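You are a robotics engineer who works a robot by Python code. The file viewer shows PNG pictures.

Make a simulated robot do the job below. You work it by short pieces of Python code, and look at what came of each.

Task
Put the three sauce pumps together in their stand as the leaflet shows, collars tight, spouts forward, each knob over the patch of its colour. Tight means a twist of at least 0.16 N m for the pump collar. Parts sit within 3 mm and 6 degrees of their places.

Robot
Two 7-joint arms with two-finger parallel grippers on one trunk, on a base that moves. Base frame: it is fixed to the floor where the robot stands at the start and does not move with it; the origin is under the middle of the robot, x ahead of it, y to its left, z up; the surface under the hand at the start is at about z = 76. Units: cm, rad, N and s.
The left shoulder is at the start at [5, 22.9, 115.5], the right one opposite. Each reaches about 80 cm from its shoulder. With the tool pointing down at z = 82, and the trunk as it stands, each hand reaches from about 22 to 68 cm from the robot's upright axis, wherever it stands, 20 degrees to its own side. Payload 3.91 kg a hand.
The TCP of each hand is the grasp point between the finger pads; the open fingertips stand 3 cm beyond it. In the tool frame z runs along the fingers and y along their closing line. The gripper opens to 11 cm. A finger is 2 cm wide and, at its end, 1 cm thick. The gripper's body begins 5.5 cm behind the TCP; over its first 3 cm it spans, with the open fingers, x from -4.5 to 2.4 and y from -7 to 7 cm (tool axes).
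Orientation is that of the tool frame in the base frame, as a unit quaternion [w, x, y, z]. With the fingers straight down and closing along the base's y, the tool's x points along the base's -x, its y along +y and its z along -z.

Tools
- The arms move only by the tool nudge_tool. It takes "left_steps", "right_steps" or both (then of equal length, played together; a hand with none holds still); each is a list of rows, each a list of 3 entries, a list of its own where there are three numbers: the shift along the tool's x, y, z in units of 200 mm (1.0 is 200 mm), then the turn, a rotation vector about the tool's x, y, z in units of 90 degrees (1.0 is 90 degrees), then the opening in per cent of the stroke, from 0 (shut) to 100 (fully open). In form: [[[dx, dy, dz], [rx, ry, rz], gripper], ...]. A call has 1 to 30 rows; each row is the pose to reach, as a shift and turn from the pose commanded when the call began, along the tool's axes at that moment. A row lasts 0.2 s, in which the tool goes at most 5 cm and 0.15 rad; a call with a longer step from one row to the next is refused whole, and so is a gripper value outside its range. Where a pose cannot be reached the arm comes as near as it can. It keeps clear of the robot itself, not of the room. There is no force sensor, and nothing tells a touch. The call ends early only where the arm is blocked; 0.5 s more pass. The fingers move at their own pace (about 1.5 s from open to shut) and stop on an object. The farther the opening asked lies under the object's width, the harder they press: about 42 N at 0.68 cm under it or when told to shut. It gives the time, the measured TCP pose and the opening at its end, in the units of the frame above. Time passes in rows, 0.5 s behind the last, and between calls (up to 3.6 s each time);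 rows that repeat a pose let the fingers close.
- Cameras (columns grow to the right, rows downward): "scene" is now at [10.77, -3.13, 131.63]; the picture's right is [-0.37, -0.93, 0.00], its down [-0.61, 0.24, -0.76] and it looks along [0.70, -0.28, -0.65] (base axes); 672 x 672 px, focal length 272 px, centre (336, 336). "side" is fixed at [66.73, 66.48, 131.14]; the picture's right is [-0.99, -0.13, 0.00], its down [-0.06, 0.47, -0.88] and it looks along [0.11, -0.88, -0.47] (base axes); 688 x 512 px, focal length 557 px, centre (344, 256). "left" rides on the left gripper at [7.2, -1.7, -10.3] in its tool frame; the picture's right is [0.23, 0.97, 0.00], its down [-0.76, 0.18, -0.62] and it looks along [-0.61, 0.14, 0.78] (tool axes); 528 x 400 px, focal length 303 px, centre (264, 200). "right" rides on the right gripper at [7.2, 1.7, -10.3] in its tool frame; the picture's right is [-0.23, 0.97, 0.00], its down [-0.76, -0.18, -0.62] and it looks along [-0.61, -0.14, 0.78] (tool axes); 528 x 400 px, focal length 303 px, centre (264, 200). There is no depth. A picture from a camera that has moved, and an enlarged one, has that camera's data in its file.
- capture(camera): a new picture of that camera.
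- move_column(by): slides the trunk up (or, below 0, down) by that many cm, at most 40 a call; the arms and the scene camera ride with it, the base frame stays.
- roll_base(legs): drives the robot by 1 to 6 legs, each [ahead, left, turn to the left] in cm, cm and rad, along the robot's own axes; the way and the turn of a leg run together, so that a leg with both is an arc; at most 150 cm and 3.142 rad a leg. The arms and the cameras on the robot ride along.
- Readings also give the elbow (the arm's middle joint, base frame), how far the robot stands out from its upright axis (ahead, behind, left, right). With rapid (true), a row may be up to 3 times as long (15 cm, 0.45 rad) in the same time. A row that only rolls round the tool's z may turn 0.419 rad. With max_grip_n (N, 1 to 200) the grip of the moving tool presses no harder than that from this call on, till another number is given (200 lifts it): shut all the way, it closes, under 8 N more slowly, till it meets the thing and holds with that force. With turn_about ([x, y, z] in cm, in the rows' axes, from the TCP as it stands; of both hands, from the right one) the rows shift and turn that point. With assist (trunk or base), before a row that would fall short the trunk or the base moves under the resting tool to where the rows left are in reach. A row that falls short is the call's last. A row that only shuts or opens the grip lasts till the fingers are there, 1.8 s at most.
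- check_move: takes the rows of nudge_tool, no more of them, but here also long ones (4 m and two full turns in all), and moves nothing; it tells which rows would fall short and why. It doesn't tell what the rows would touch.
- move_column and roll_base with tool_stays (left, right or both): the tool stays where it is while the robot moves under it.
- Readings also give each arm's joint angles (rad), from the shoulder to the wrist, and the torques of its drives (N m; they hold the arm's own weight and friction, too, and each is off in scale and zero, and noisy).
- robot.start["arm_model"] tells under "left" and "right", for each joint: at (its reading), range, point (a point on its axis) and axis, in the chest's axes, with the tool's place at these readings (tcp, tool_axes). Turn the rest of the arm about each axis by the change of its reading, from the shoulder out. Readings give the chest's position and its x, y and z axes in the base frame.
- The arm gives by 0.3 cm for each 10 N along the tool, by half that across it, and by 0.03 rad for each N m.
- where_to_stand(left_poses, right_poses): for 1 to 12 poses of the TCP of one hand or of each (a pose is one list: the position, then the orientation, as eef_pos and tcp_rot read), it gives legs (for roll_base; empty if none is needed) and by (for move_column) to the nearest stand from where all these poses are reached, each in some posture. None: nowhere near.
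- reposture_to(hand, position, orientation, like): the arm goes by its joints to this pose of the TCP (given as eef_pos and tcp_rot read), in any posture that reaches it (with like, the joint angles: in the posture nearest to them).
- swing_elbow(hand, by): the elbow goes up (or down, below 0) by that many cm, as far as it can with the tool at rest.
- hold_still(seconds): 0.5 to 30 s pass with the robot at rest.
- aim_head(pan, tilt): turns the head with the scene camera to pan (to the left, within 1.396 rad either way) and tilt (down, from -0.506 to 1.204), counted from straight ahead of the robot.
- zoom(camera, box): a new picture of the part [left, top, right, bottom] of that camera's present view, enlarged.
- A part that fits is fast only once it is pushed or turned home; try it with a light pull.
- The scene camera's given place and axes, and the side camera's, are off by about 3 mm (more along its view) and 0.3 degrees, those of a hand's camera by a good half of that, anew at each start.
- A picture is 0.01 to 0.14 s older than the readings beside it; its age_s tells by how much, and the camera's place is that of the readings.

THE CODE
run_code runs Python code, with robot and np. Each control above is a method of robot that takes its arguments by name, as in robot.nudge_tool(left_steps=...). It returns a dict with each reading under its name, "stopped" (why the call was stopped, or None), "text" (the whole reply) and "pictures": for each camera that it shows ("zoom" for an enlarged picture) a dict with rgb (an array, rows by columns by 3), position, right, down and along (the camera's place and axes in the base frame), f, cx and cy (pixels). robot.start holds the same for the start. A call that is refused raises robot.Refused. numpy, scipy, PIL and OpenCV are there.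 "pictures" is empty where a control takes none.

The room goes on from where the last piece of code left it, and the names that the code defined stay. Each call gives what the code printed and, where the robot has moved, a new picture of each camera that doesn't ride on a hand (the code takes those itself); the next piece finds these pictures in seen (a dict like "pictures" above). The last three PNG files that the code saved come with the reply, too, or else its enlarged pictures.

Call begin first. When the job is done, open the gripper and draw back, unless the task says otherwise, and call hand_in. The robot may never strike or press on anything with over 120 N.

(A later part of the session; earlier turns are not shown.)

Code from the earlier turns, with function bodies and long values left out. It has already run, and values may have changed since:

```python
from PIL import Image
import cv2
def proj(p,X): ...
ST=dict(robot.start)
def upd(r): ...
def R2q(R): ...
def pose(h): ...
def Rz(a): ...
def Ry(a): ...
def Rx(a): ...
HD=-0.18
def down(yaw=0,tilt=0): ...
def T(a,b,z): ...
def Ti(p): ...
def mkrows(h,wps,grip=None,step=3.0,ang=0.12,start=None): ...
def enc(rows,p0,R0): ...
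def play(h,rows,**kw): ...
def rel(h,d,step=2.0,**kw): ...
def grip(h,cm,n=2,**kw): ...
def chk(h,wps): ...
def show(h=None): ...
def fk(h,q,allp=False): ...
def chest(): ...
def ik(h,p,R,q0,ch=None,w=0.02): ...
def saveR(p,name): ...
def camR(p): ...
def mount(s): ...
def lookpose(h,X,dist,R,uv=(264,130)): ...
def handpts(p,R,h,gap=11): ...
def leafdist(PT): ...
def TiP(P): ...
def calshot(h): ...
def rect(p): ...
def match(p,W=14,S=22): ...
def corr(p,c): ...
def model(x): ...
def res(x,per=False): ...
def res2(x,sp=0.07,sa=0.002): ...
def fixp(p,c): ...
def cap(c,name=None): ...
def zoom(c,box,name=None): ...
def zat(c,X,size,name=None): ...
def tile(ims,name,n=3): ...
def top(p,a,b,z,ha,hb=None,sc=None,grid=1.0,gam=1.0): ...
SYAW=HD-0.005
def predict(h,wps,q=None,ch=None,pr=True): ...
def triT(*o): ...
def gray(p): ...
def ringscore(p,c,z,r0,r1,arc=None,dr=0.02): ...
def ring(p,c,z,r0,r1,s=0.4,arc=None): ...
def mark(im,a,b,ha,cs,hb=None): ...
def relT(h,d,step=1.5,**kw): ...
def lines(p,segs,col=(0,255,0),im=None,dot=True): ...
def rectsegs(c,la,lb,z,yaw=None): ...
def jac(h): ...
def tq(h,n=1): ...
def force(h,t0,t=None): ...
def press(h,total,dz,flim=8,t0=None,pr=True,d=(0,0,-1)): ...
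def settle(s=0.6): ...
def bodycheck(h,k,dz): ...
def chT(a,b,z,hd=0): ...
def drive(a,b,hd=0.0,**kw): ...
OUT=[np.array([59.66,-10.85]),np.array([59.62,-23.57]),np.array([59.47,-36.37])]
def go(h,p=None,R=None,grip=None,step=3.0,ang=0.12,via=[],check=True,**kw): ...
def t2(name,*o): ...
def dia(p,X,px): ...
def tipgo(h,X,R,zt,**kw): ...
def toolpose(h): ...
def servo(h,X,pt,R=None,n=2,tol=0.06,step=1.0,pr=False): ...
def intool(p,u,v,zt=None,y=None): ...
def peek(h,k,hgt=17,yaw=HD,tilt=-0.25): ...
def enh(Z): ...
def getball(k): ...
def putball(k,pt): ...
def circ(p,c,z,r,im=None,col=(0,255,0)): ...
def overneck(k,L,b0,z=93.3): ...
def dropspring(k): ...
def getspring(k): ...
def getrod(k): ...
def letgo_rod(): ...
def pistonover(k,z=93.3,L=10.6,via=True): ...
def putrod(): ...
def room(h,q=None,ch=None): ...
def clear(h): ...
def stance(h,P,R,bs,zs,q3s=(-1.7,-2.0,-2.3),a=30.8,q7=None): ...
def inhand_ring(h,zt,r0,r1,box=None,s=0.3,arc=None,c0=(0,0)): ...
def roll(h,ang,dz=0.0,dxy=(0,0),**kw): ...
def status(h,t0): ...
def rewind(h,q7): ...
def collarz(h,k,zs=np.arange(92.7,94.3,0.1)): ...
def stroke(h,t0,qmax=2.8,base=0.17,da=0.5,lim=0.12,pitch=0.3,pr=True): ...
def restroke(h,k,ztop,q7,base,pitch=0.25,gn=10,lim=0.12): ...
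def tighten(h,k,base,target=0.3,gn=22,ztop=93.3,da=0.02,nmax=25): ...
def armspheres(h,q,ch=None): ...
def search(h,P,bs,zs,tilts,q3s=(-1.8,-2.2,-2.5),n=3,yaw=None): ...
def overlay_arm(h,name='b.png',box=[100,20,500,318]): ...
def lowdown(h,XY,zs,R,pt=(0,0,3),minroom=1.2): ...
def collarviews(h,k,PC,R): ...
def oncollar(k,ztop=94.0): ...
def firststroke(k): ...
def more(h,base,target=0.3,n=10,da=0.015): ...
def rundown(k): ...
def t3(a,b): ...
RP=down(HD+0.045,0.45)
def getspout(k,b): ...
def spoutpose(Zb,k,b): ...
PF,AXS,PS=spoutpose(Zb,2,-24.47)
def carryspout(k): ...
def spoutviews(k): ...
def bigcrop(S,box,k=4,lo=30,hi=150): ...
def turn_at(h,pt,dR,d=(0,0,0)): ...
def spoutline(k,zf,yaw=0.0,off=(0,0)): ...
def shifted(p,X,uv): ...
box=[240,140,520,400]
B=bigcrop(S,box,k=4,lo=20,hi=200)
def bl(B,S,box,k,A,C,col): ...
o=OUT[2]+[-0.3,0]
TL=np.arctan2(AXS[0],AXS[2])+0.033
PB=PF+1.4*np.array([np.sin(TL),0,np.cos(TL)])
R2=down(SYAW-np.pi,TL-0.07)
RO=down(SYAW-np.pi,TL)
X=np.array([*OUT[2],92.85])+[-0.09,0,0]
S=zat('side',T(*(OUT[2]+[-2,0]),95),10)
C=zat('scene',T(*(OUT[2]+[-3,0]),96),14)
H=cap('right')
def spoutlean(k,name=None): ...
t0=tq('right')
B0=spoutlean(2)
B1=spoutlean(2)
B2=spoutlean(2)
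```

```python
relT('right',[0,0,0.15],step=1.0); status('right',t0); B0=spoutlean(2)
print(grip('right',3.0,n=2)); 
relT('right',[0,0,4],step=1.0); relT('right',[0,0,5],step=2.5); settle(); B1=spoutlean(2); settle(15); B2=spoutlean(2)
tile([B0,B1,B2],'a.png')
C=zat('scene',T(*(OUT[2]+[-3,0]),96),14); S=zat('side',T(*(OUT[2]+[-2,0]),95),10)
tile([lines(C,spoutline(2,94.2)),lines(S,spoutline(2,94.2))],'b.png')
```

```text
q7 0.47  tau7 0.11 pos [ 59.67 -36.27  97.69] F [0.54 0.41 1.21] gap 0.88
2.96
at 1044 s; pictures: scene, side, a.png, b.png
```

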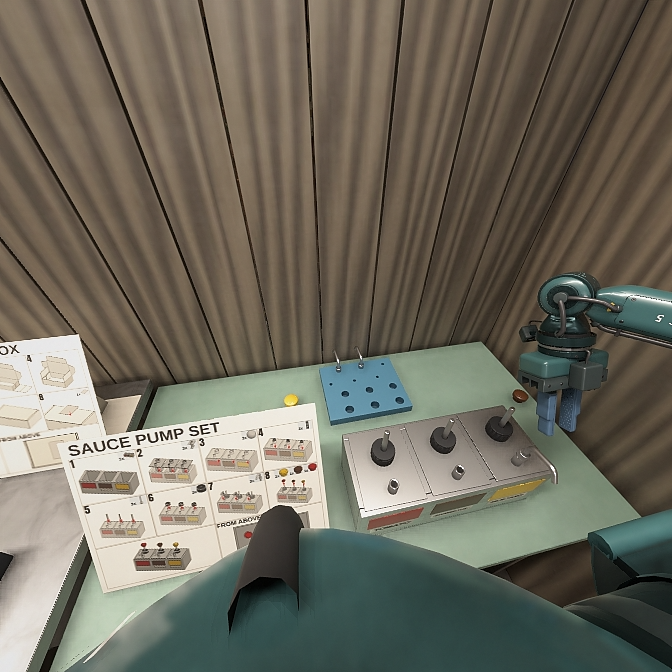

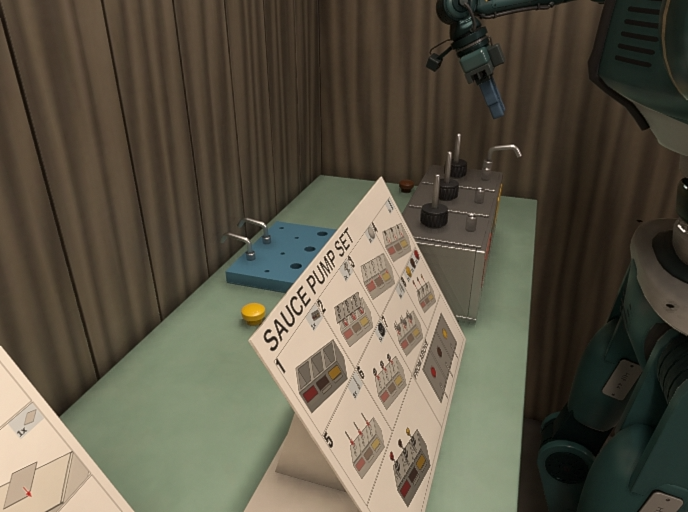

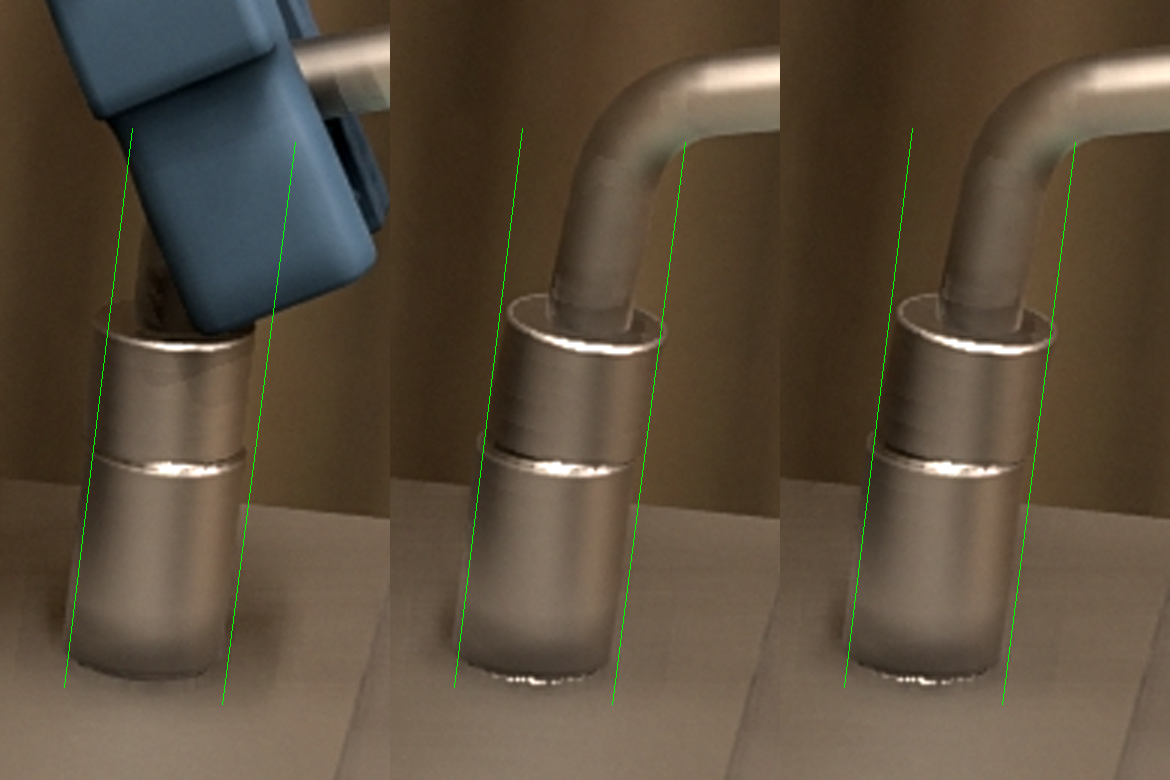

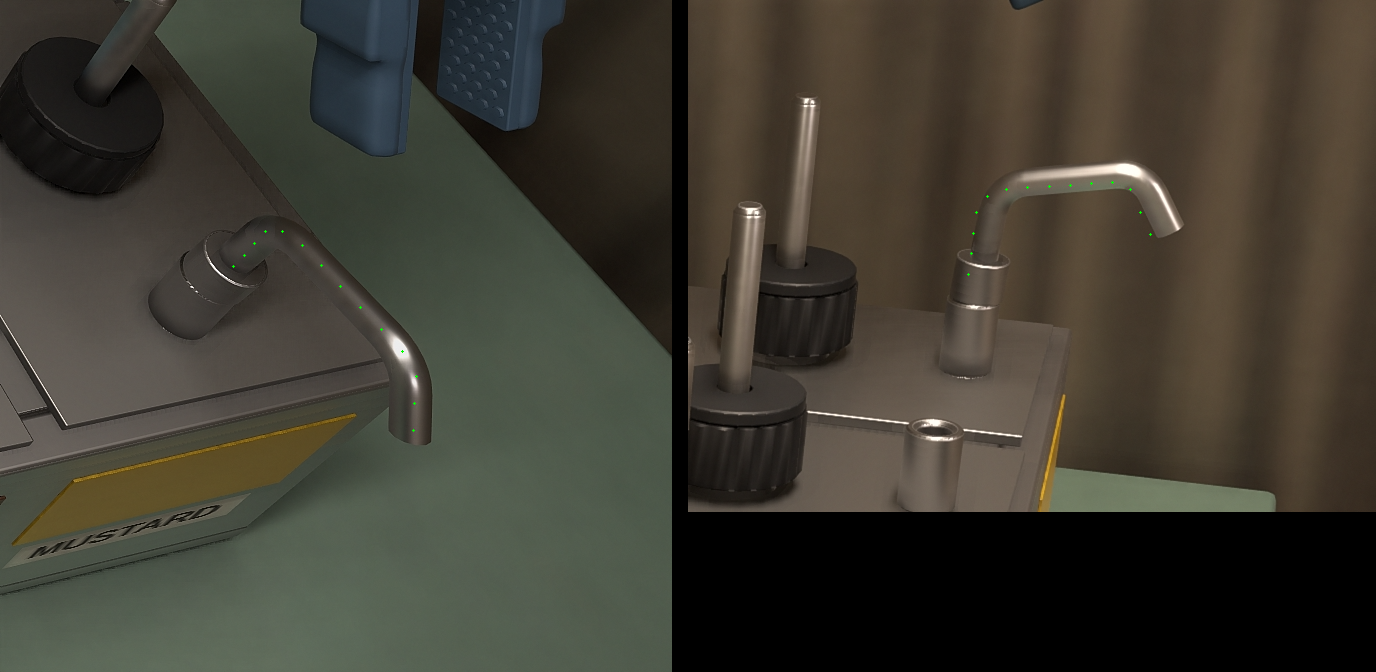

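```python
b=-16.97
go('right',T(64,-33,111),RO,step=2.5)
go('right',T(76,-26,111),down(HD-1.8,0.3)); show('right')
upd(robot.move_column(by=-11,tool_stays='right')); show('right'); clear('right')
go('right',T(82,b,109),down(HD-0.6,0.3)); go('right',T(90,b,100),RP,grip=27); show('right'); clear('right')
```

```text
right p [ 70.28 -39.04 110.91] T [ 76.13 -25.83 110.91] yaw -1.977 z-axis [-0.11 -0.27 -0.96] gap 2.96 q [1.747, 0.925, -1.765, 1.782, -1.62, 1.756, -0.506] elbow T [ 55.92 -41.32 131.12]
base [31.6, -0.59, -0.176] chest [31.24, -0.69, 128.1] out [51.8, 29.5, 51.9, 53.2] t 1048.1
right p [ 70.2  -38.99 111.01] T [ 76.05 -25.79 111.01] yaw -1.979 z-axis [-0.11 -0.27 -0.96] gap 2.96 q [1.958, 0.89, -1.709, 1.703, -1.466, 1.953, -0.567] elbow T [ 55.4  -40.5  124.59]
base [31.6, -0.59, -0.176] chest [31.25, -0.87, 117.05] out [51.8, 29.5, 51.9, 52.3] t 1050.3
right room rods/leaflet/wall [20.71 27.19 20.34] hand-leaflet 21.0
right p [ 85.61 -32.76  99.88] T [ 90.09 -16.9   99.88] yaw -0.137 z-axis [ 0.43 -0.06 -0.9 ] gap 2.96 q [1.733, 0.747, -1.808, 1.574, -1.787, 1.127, -2.281] elbow T [ 59.84 -37.77 120.73]
base [31.6, -0.59, -0.176] chest [31.32, -0.75, 117.12] out [61.5, 29.5, 51.9, 49.4] t 1054.4
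right room rods/leaflet/wall [15.07 19.28 23.68] hand-leaflet 15.2
at 1054 s; pictures: scene, side
```

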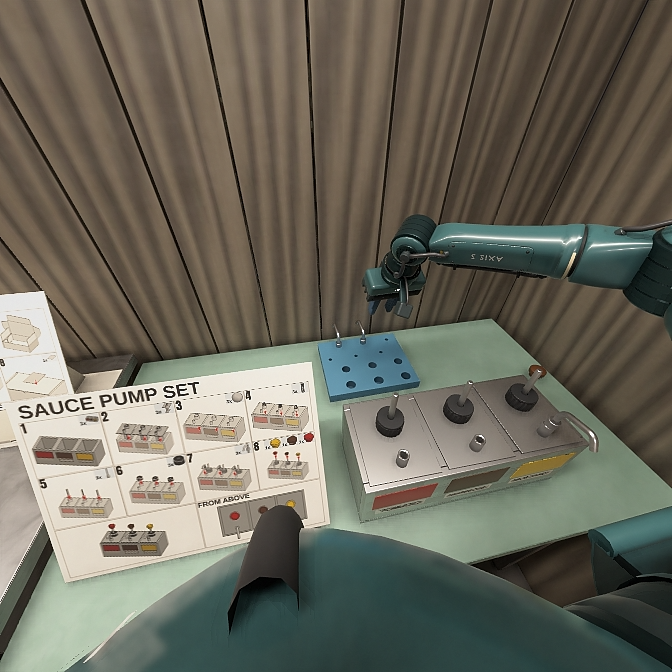

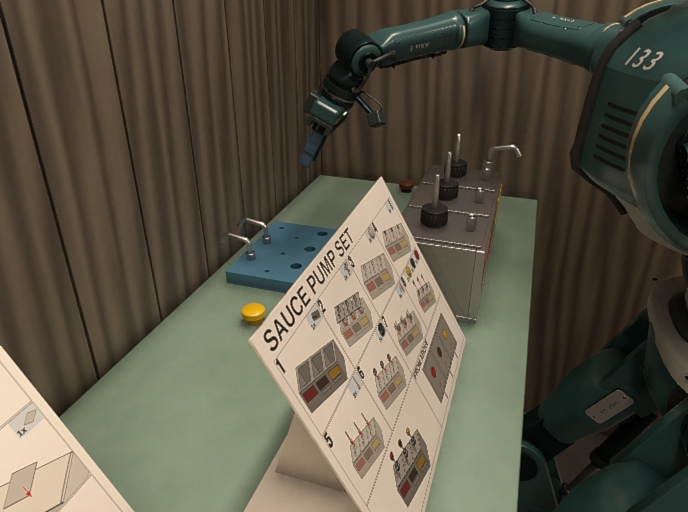

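```python
upd(robot.swing_elbow(hand='right',by=4))
q,e,el=ik('right',T(102.15,b,80.85)-3*RP[:,2],RP,ST['right_joint angles']); print(q,e,room('right',q))
assert room('right',q).min()>3
tipgo('right',[100.5,b,88],RP,3); tipgo('right',[101,b,85.3],RP,3,step=1.5); settle(); show('right'); clear('right')
Z=zoom('right',[132,20,396,220]); f=ring(Z,[101.12,b],79.95,0.78,0.98,s=0.3,arc=(np.pi*.25,np.pi*1.75)); print(f)
tile([circ(Z,f,79.95,.88),zoom('side',[220,170,320,265])],'a.png')
```

```text
[ 1.41  0.3  -1.95  0.67 -1.52  0.77 -2.72] 8.738064506234719e-05 [ 5.29 19.15 35.93]
right p [ 95.08 -34.8   88.12] T [ 99.77 -17.22  88.12] yaw -0.138 z-axis [ 0.43 -0.06 -0.9 ] gap 2.96 q [1.538, 0.393, -1.995, 0.885, -1.555, 0.813, -2.597] elbow T [ 65.23 -28.23 115.23]
base [31.6, -0.59, -0.176] chest [31.31, -0.8, 116.87] out [71.2, 29.5, 51.9, 40.1] t 1058.0
right room rods/leaflet/wall [ 9.31 20.65 33.09] hand-leaflet 20.6
[101.17 -17.07]
at 1058 s; pictures: scene, side, a.png
```

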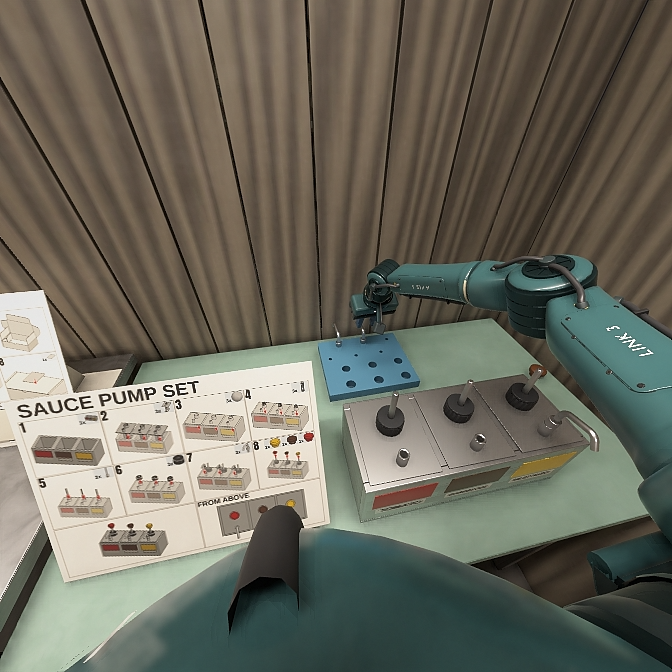

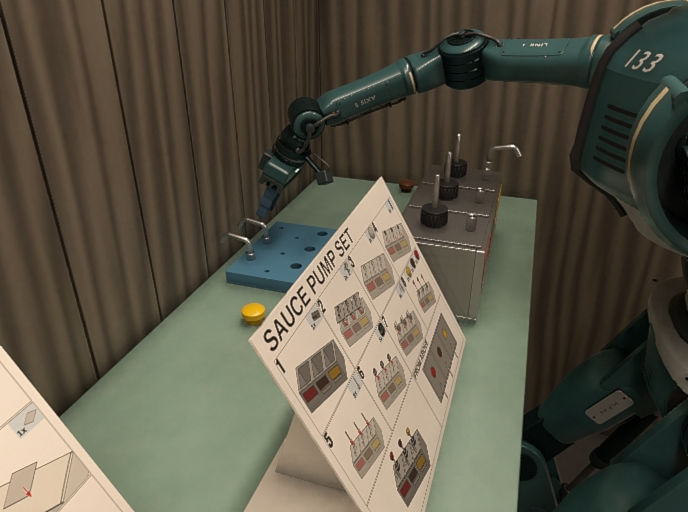

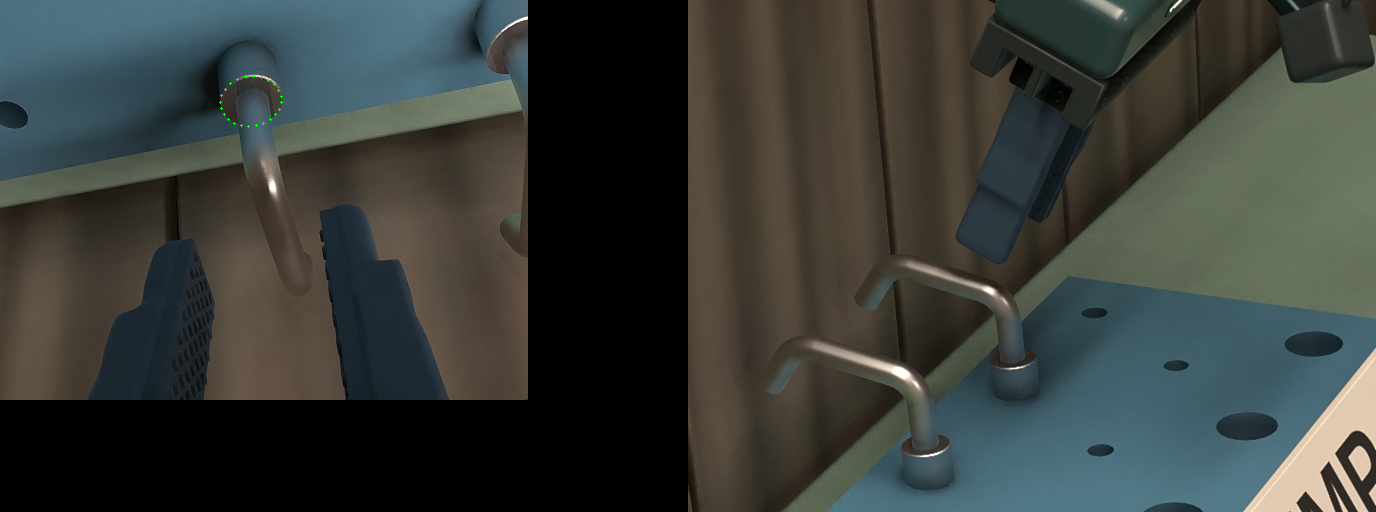

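```python
b=-17.05
Zb,Zc,Sc=getspout(1,b); PF,AXS,PS=spoutpose(Zb,1,b); print(PF,AXS,PS)
```

```text
[-0.   -0.09  0.02]
right room rods/leaflet/wall [ 6.63 19.66 35.35] hand-leaflet 22.1
[-0.02  0.04  0.02]
right room rods/leaflet/wall [ 5.32 19.21 35.88] hand-leaflet 22.8
gap 0.84
0.50 [101.04 -17.01  84.15] [ 4.73  0.99 -2.54 -0.19  0.52 -0.08]
1.00 [100.98 -17.02  84.58] [-3.3  -0.18  0.77  0.01 -0.56 -0.04]
0.84
ferrule [101.08 -17.03] [ 1.43 -0.02  3.38] [ 0.44 -0.01  0.9 ]
[ 1.43 -0.01  3.38] [0.44 0.   0.9 ] [ 2.92 -0.01  6.44]
at 1066 s; pictures: scene, side, a.png, b.png
```

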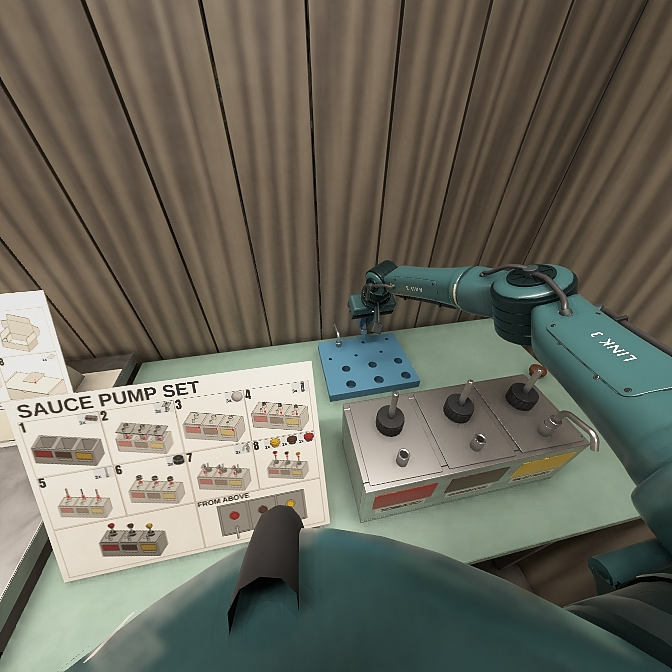

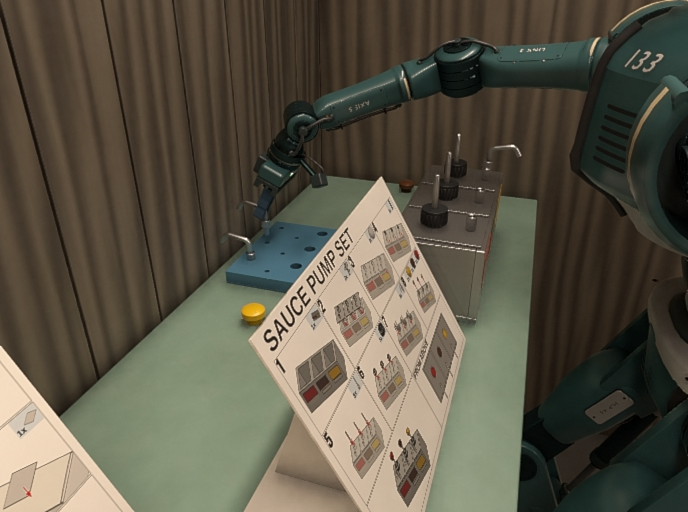

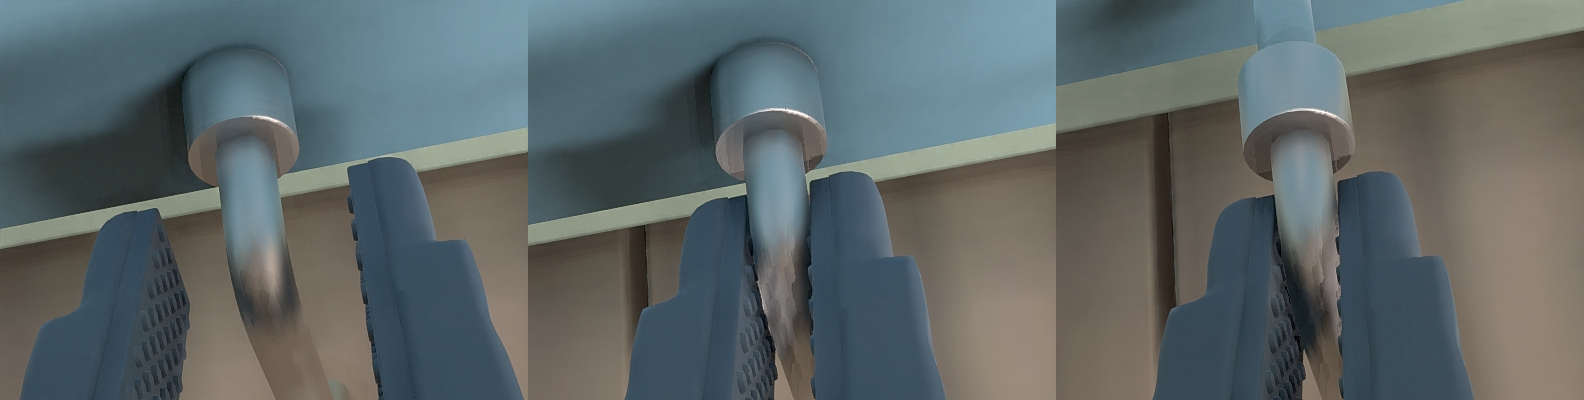

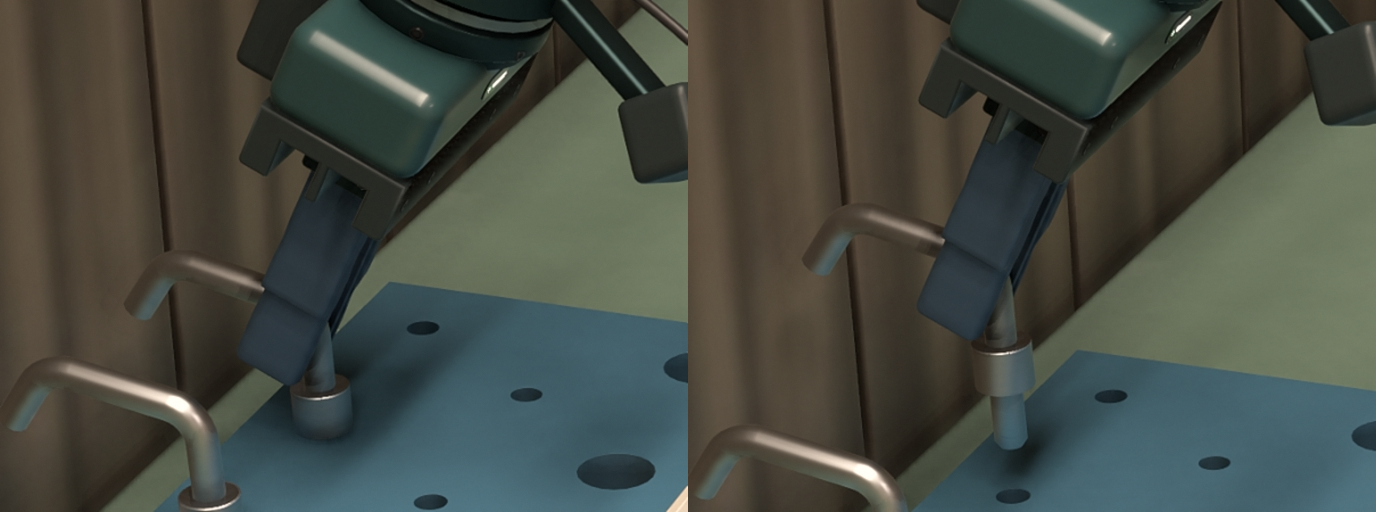

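```python
def carryspout(k):
    global RO,PB,TL
    TL=np.arctan2(AXS[0],AXS[2])+0.033; RO=down(SYAW-np.pi,TL); PB=PF+1.4*np.array([np.sin(TL),0,np.cos(TL)])
    p,R=pose('right'); b=Ti(p)[1]; bm=min((b+OUT[k][1])/2,-16)
    go('right',T(94,min(b,-13),97),RP,step=2); go('right',T(82,bm,109),down(HD-0.6,0.3)); clear('right'); go('right',T(76,bm,111),down(HD-1.8,0.3)); clear('right')
    upd(robot.move_column(by=127-ST['chest position'][2],tool_stays='right'))
    go('right',T(*OUT[k],103)-RO@PS,RO); go('right',T(*OUT[k],96)-RO@PS,RO,step=2); show('right'); clear('right')
carryspout(1)
PS=PF+3.4*np.array([np.sin(TL),0,np.cos(TL)])
print(servo('right',[*OUT[1],93.5],PS,RO,n=3)); S1,C1,H1=spoutviews(1)
```

```text
right room rods/leaflet/wall [21.56 23.38 23.22] hand-leaflet 16.3
right room rods/leaflet/wall [22.46 23.24 25.5 ] hand-leaflet 17.3
right p [ 55.03 -34.17 103.09] T [ 60.26 -23.77 103.09] yaw 2.956 z-axis [-0.46  0.09 -0.89] gap 0.84 q [1.887, 1.117, -2.189, 2.082, -1.229, 1.52, 0.857] elbow T [ 50.85 -45.23 130.46]
base [31.6, -0.59, -0.176] chest [31.24, -0.72, 126.81] out [46.5, 29.5, 51.9, 57.1] t 1078.2
right room rods/leaflet/wall [10.78 23.67 16.17] hand-leaflet 19.8
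[-0.1  -0.12  0.03]
tip [ 59.51 -23.68  93.52] outlet [ 59.38 -23.58] d [-0.13  0.11]
at 1081 s; pictures: scene, side, a.png, b.png
```

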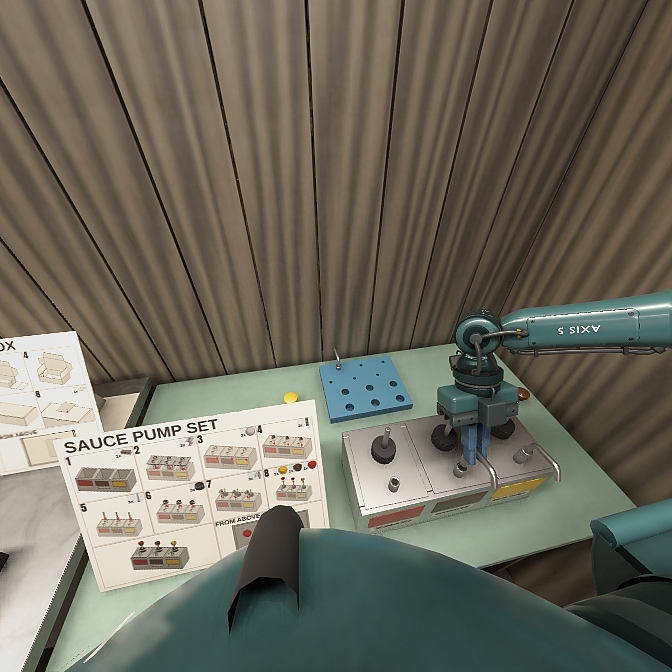

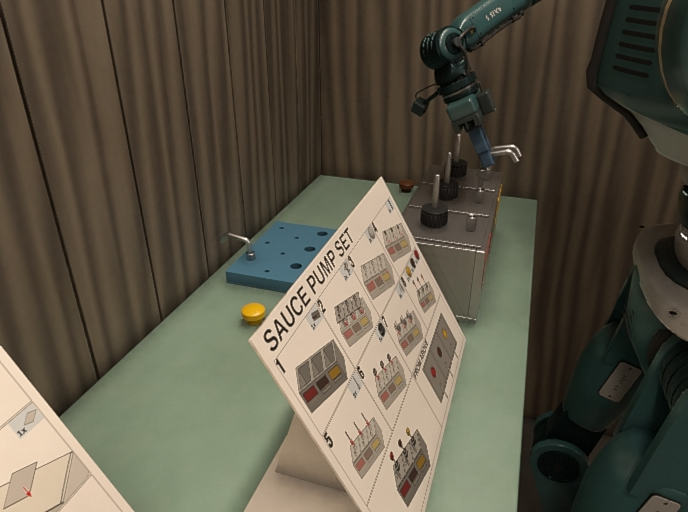

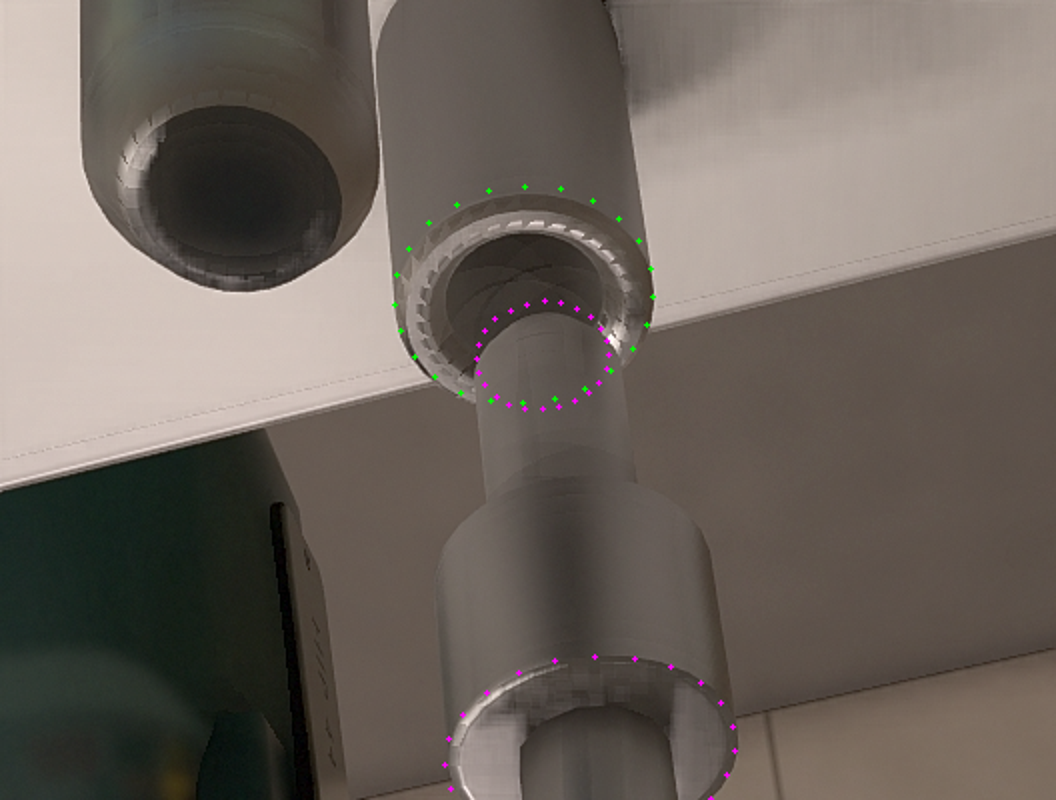

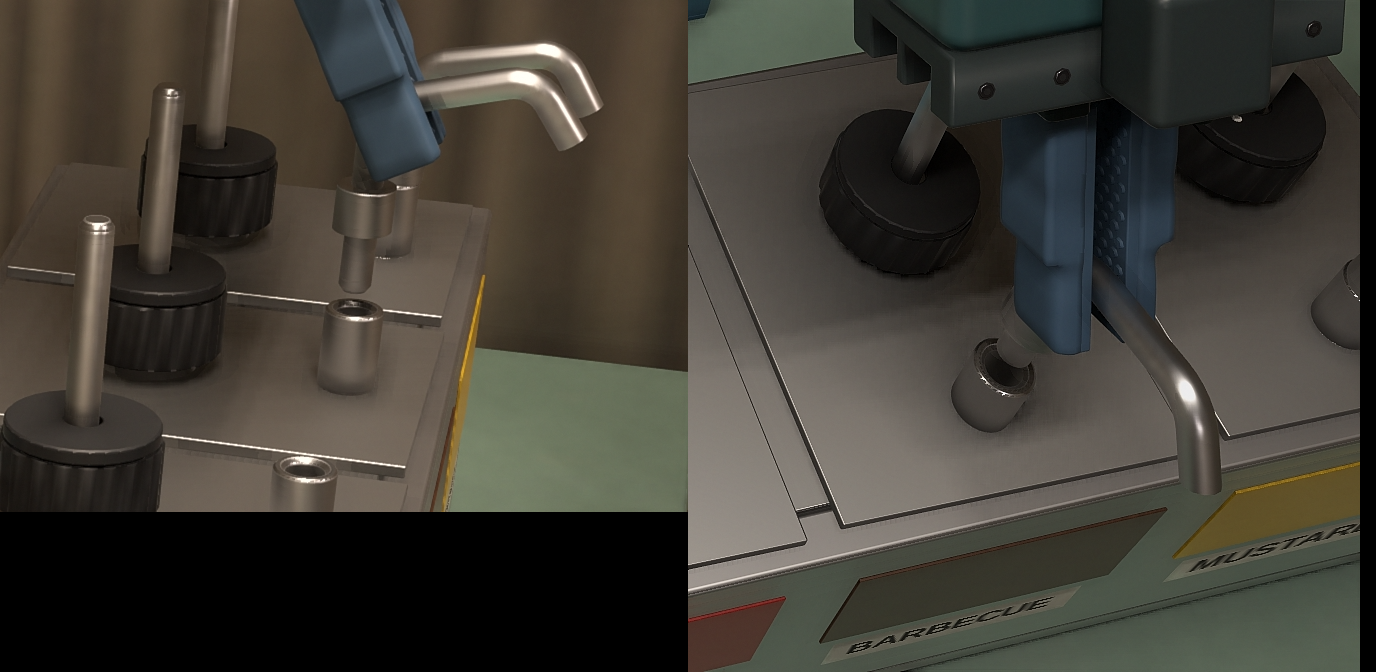

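```python
OUT[1]=np.array([59.42,-23.6])
print(servo('right',[*OUT[1],93.1],PS,RO,n=3,tol=0.04)); t0=tq('right')
d,F=press('right',2.8,0.25,flim=10,t0=t0); tp,tR=toolpose('right'); print('ferrule bottom',Ti(tp+tR@PB))
C=zat('scene',T(*(OUT[1]+[-3,0]),96),14); tile([lines(C,spoutline(1,94.2)),spoutlean(1)],'a.png'); show('right')
```

```text
[ 0.03  0.04 -0.03]
0.25 [ 59.65 -23.46  99.9 ] [ 0.11  0.3   0.82 -0.05  0.1   0.05]
0.50 [ 59.69 -23.59  99.64] [ 0.92  0.86  0.03 -0.15  0.28  0.09]
0.75 [ 59.76 -23.53  99.35] [ 2.92  1.25 -0.42 -0.19  0.71  0.18]
1.00 [ 59.7  -23.51  99.18] [ 0.94  1.08  0.38 -0.21  0.27  0.11]
1.25 [ 59.84 -23.65  98.87] [ 1.62  1.44 -0.8  -0.24  0.5   0.14]
1.50 [ 59.74 -23.51  98.72] [ 1.44  1.47 -0.34 -0.28  0.39  0.14]
1.75 [ 59.82 -23.53  98.42] [ 1.68  1.59 -0.45 -0.24  0.45  0.14]
2.00 [ 59.75 -23.57  98.17] [ 1.5   1.68 -0.49 -0.3   0.4   0.14]
2.25 [ 59.65 -23.58  97.97] [ 0.97  0.71  2.99 -0.17  0.28  0.11]
2.50 [ 59.65 -23.57  97.97] [ 0.54 -0.15  9.14 -0.25  0.34  0.09]
2.75 [ 59.66 -23.56  97.96] [-0.44 -1.22 16.48 -0.38  0.32  0.11]
ferrule bottom [ 59.44 -23.47  92.98]
right p [ 54.48 -33.86  97.96] T [ 59.66 -23.56  97.96] yaw 2.957 z-axis [-0.46  0.08 -0.89] gap 0.84 q [1.749, 1.077, -2.199, 2.04, -1.314, 1.415, 0.853] elbow T [ 51.79 -44.28 128.32]
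base [31.6, -0.6, -0.176] chest [31.19, -0.66, 126.61] out [46.3, 29.5, 51.9, 56.5] t 1088.3
at 1088 s; pictures: scene, side, a.png
```

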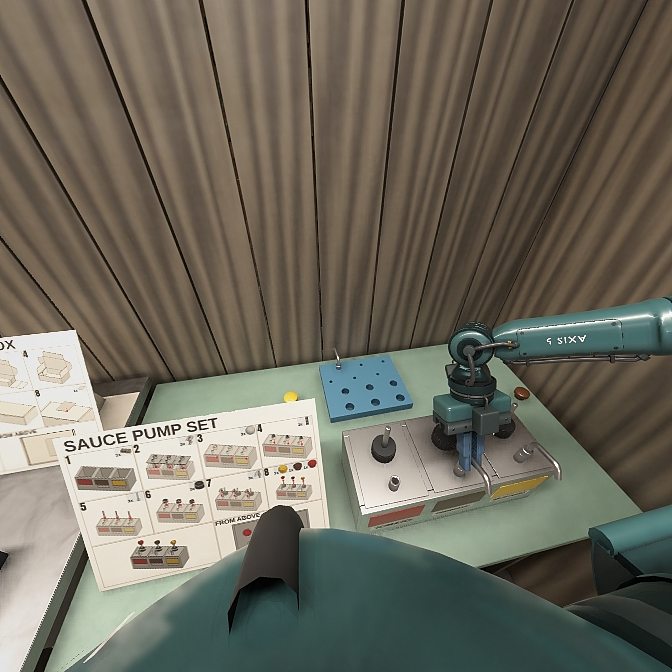

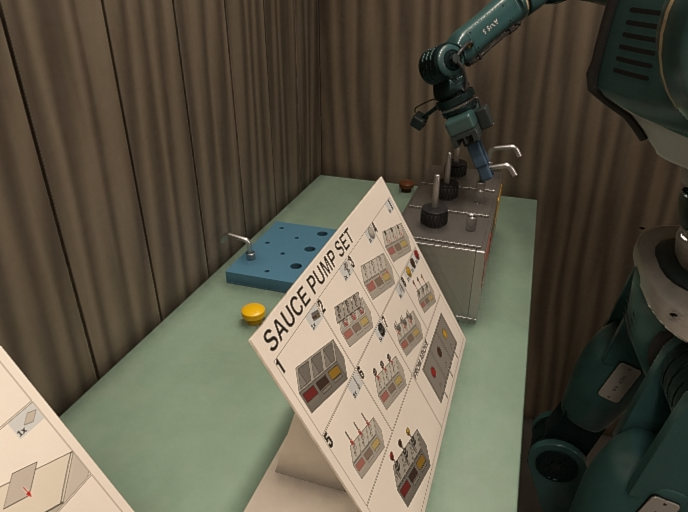

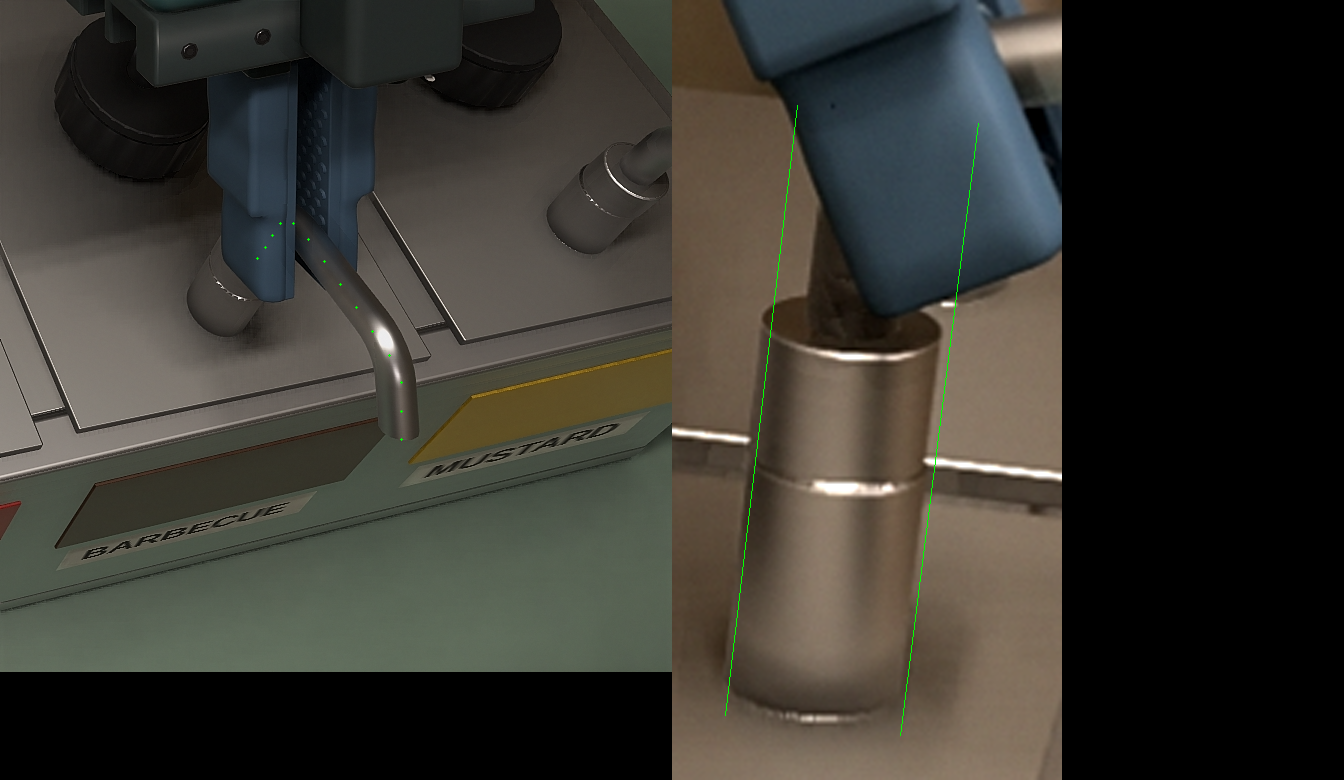

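```python
d,F=press('right',2.0,0.25,flim=47,t0=t0); settle(0.6); B0=spoutlean(1)
print('---- unload')
for i in range(14):
    relT('right',[0,0,0.35 if F[2]>15 else 0.12],step=1.0); F=status('right',t0)
    if i==0: z0=pose('right')[0][2]
    if F[2]<-7 or pose('right')[0][2]>z0+0.22: break
B1=spoutlean(1); tile([B0,B1],'a.png')
```

```text
0.25 [ 59.66 -23.55  97.96] [-1.05 -2.31 22.36 -0.37  0.36  0.1 ]
0.50 [ 59.66 -23.55  97.95] [ 0.11  0.51 30.01 -0.76  0.79  0.34]
0.75 [ 59.71 -23.46  97.9 ] [-0.91 -3.45 31.41 -0.38  0.74  0.16]
1.00 [ 59.74 -23.45  97.59] [-1.68 -1.93 31.7  -0.32  0.54  0.13]
1.25 [ 59.75 -23.38  97.54] [-1.95 -2.39 36.87 -0.38  0.65  0.13]
1.50 [ 59.76 -23.38  97.52] [-3.12 -3.29 42.16 -0.43  0.57  0.12]
1.75 [ 59.77 -23.37  97.5 ] [-3.81 -4.91 51.87 -0.42  0.65  0.15]
---- unload
q7 0.84  tau7 0.10 pos [ 59.77 -23.37  97.5 ] F [-0.52 -1.86 39.08] gap 0.84
q7 0.84  tau7 0.13 pos [ 59.76 -23.37  97.5 ] F [ 2.57  1.44 24.44] gap 0.84
q7 0.84  tau7 0.13 pos [ 59.76 -23.38  97.5 ] F [ 2.23  1.79 18.99] gap 0.84
q7 0.85  tau7 0.16 pos [ 59.75 -23.37  97.51] F [4.58 2.55 5.46] gap 0.84
q7 0.85  tau7 0.15 pos [ 59.74 -23.37  97.51] F [5.19 2.79 2.54] gap 0.84
q7 0.85  tau7 0.14 pos [ 59.74 -23.37  97.51] F [4.9  2.94 0.34] gap 0.84
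q7 0.85  tau7 0.15 pos [ 59.72 -23.37  97.52] F [ 4.9   3.64 -4.22] gap 0.84
q7 0.86  tau7 0.15 pos [ 59.85 -23.45  97.57] F [ 2.19  2.94 -0.58] gap 0.84
q7 0.86  tau7 0.16 pos [ 59.75 -23.52  97.6 ] F [ 4.54  3.94 -4.11] gap 0.84
q7 0.86  tau7 0.09 pos [ 59.78 -23.59  97.86] F [ 0.67  3.11 -2.13] gap 0.84
at 1097 s; pictures: scene, side, a.png
```

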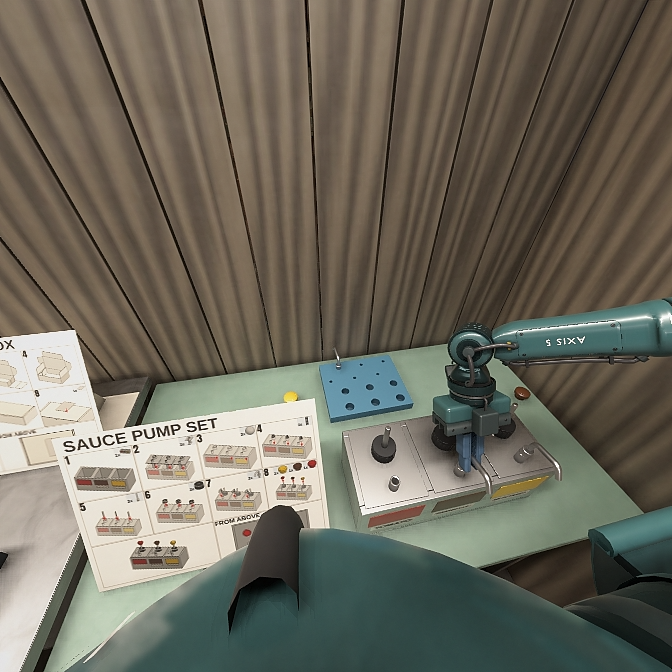

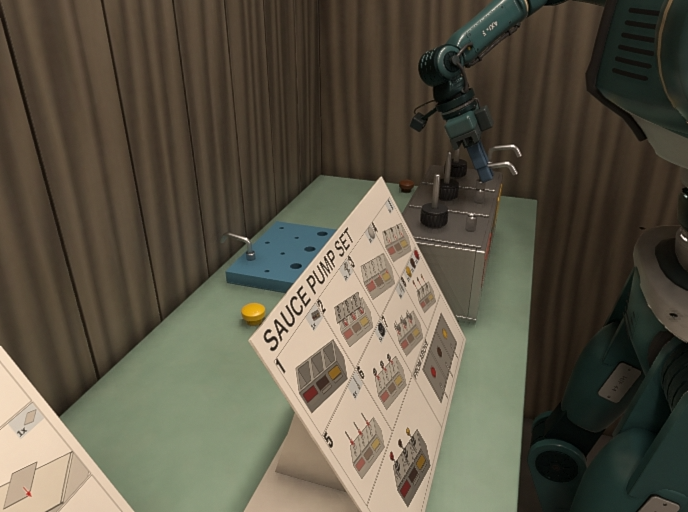

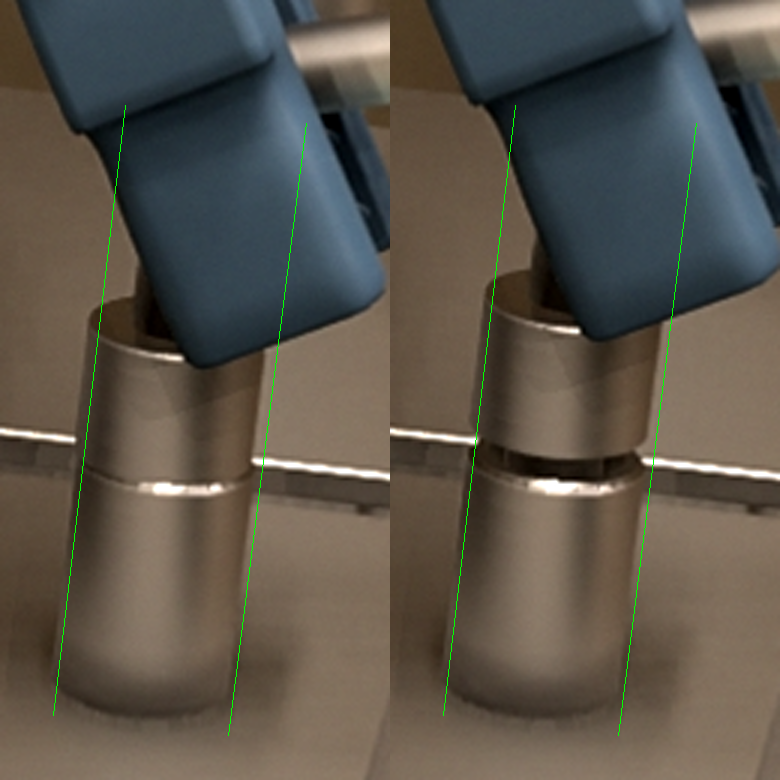

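```python
def letgo_spout(k):
    d,F=press('right',0.9,0.15,flim=5,t0=t0,pr=False); status('right',t0)
    relT('right',[0,0,0.1],step=1.0); status('right',t0); show('right')
    print(grip('right',3.0,n=2)); relT('right',[0,0,4],step=1.0); relT('right',[0,0,5],step=2.5); settle()
    C=zat('scene',T(*(OUT[k]+[-3,0]),96),14); tile([lines(C,spoutline(k,94.2)),spoutlean(k)],'a.png')
letgo_spout(1)
```

```text
q7 0.85  tau7 0.07 pos [ 59.8  -23.49  97.43] F [ 1.04  1.85 10.75] gap 0.84
q7 0.85  tau7 0.17 pos [ 59.8  -23.49  97.43] F [5.08 4.56 3.77] gap 0.84
right p [ 54.63 -33.82  97.43] T [ 59.8  -23.49  97.43] yaw 2.955 z-axis [-0.46  0.08 -0.88] gap 0.84 q [1.726, 1.075, -2.19, 2.033, -1.325, 1.412, 0.855] elbow T [ 52.12 -44.51 127.74]
base [31.6, -0.59, -0.176] chest [31.16, -0.65, 126.56] out [46.4, 29.5, 51.9, 56.5] t 1099.6
3.05
at 1103 s; pictures: scene, side, a.png
```

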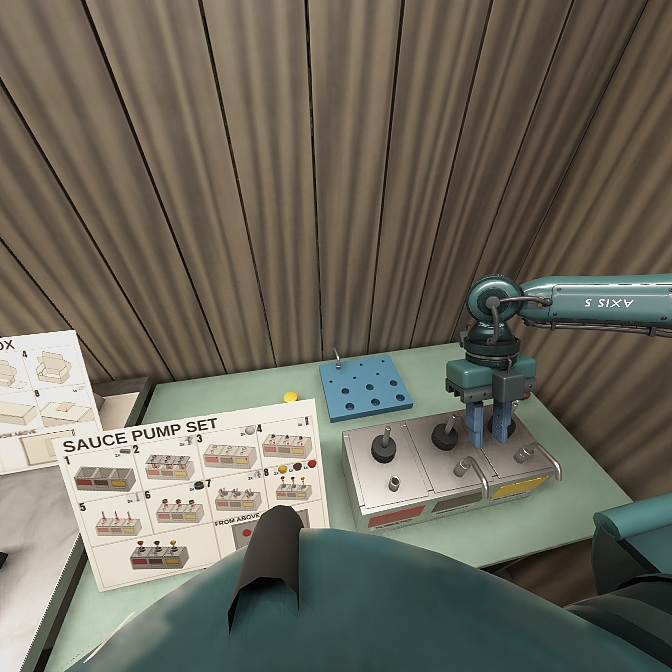

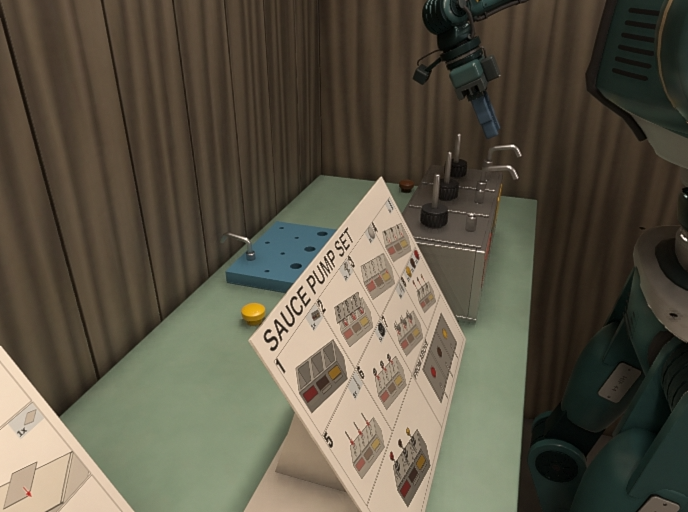

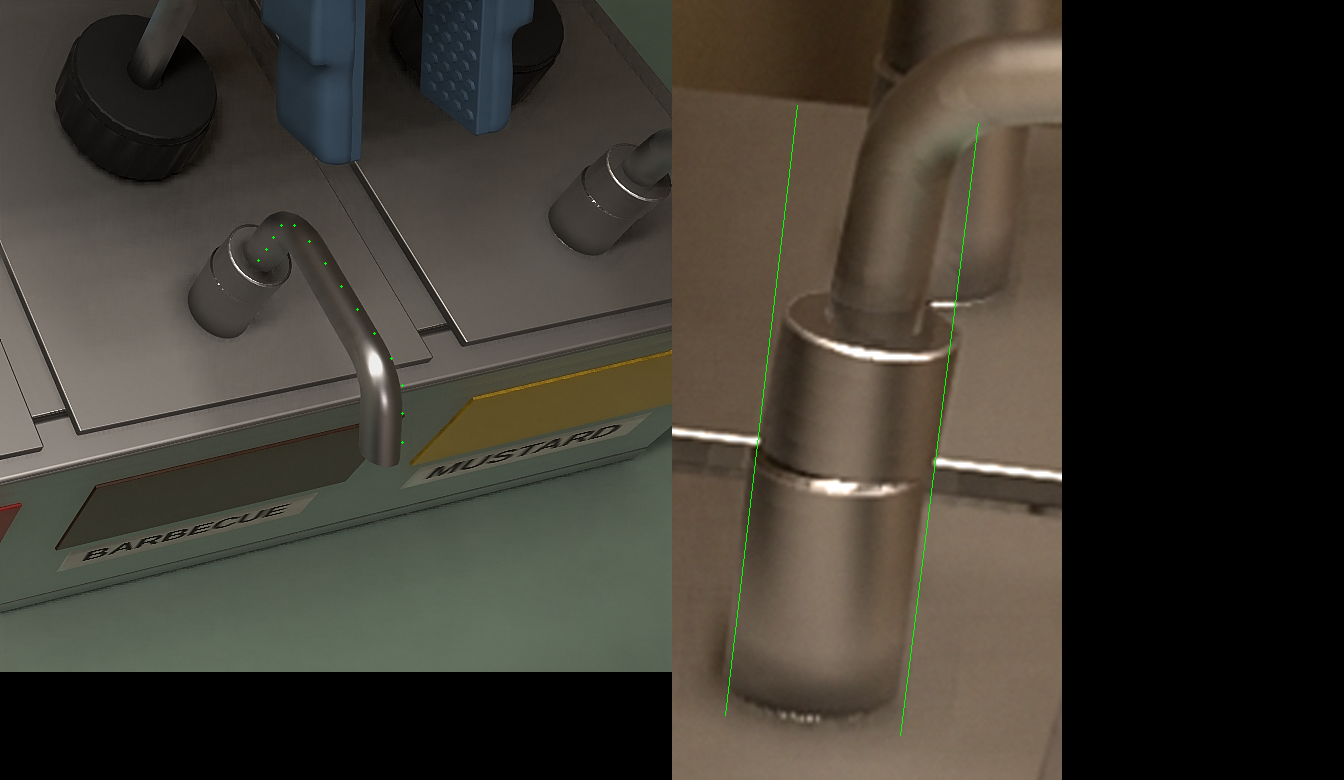

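```python
RV=down(SYAW-np.pi,0.0)
def spouthead(k,move=True):
    if move:
        go('right',T(59.0,OUT[k][1]+1.7*(-np.sign((Rz(-HD)@RV)[1,1])),106.5),RV,step=2.5); settle()
    H=zat('right',T(*(OUT[k]+[-2.5,0]),96),12); print('cam',Ti(H['position']))
    u=np.array([-np.cos(SYAW-HD),-np.sin(SYAW-HD)])
    o=ring(H,OUT[k]+[-0.2,0],94.25,0.78,0.98,s=0.3,arc=(-np.pi*.75,np.pi*.75)); print('ferrule top',o)
    im=top(H,OUT[k][0]-3,OUT[k][1],97.2,5,2,sc=70,gam=.7)
    # brightness centroid of the tube, row by row
    return H,o,im
H,o,im=spouthead(1); show('right')
def drawline(im,k,o,sc=70):
    im=im.copy()
    for db in(-0.45,0.45):
        x=int((OUT[k][1]+2-(o[1]+db))*sc); cv2.line(im,(x,0),(x,im.shape[0]),(0,255,0),1)
    return im
tile([circ(H,o,94.25,.88),drawline(im,1,o)],'a.png')
```

```text
cam [ 66.17 -23.54 116.82]
ferrule top [ 59.21 -23.56]
right p [ 54.04 -31.97 106.44] T [ 58.89 -21.78 106.44] yaw 2.957 z-axis [-0. -0. -1.] gap 3.05 q [1.99, 1.34, -2.07, 2.487, -1.585, 1.443, 1.131] elbow T [ 44.42 -48.06 129.26]
base [31.6, -0.59, -0.176] chest [31.17, -0.73, 126.52] out [46.5, 29.5, 51.8, 59.0] t 1105.2
at 1105 s; pictures: scene, side, a.png
```

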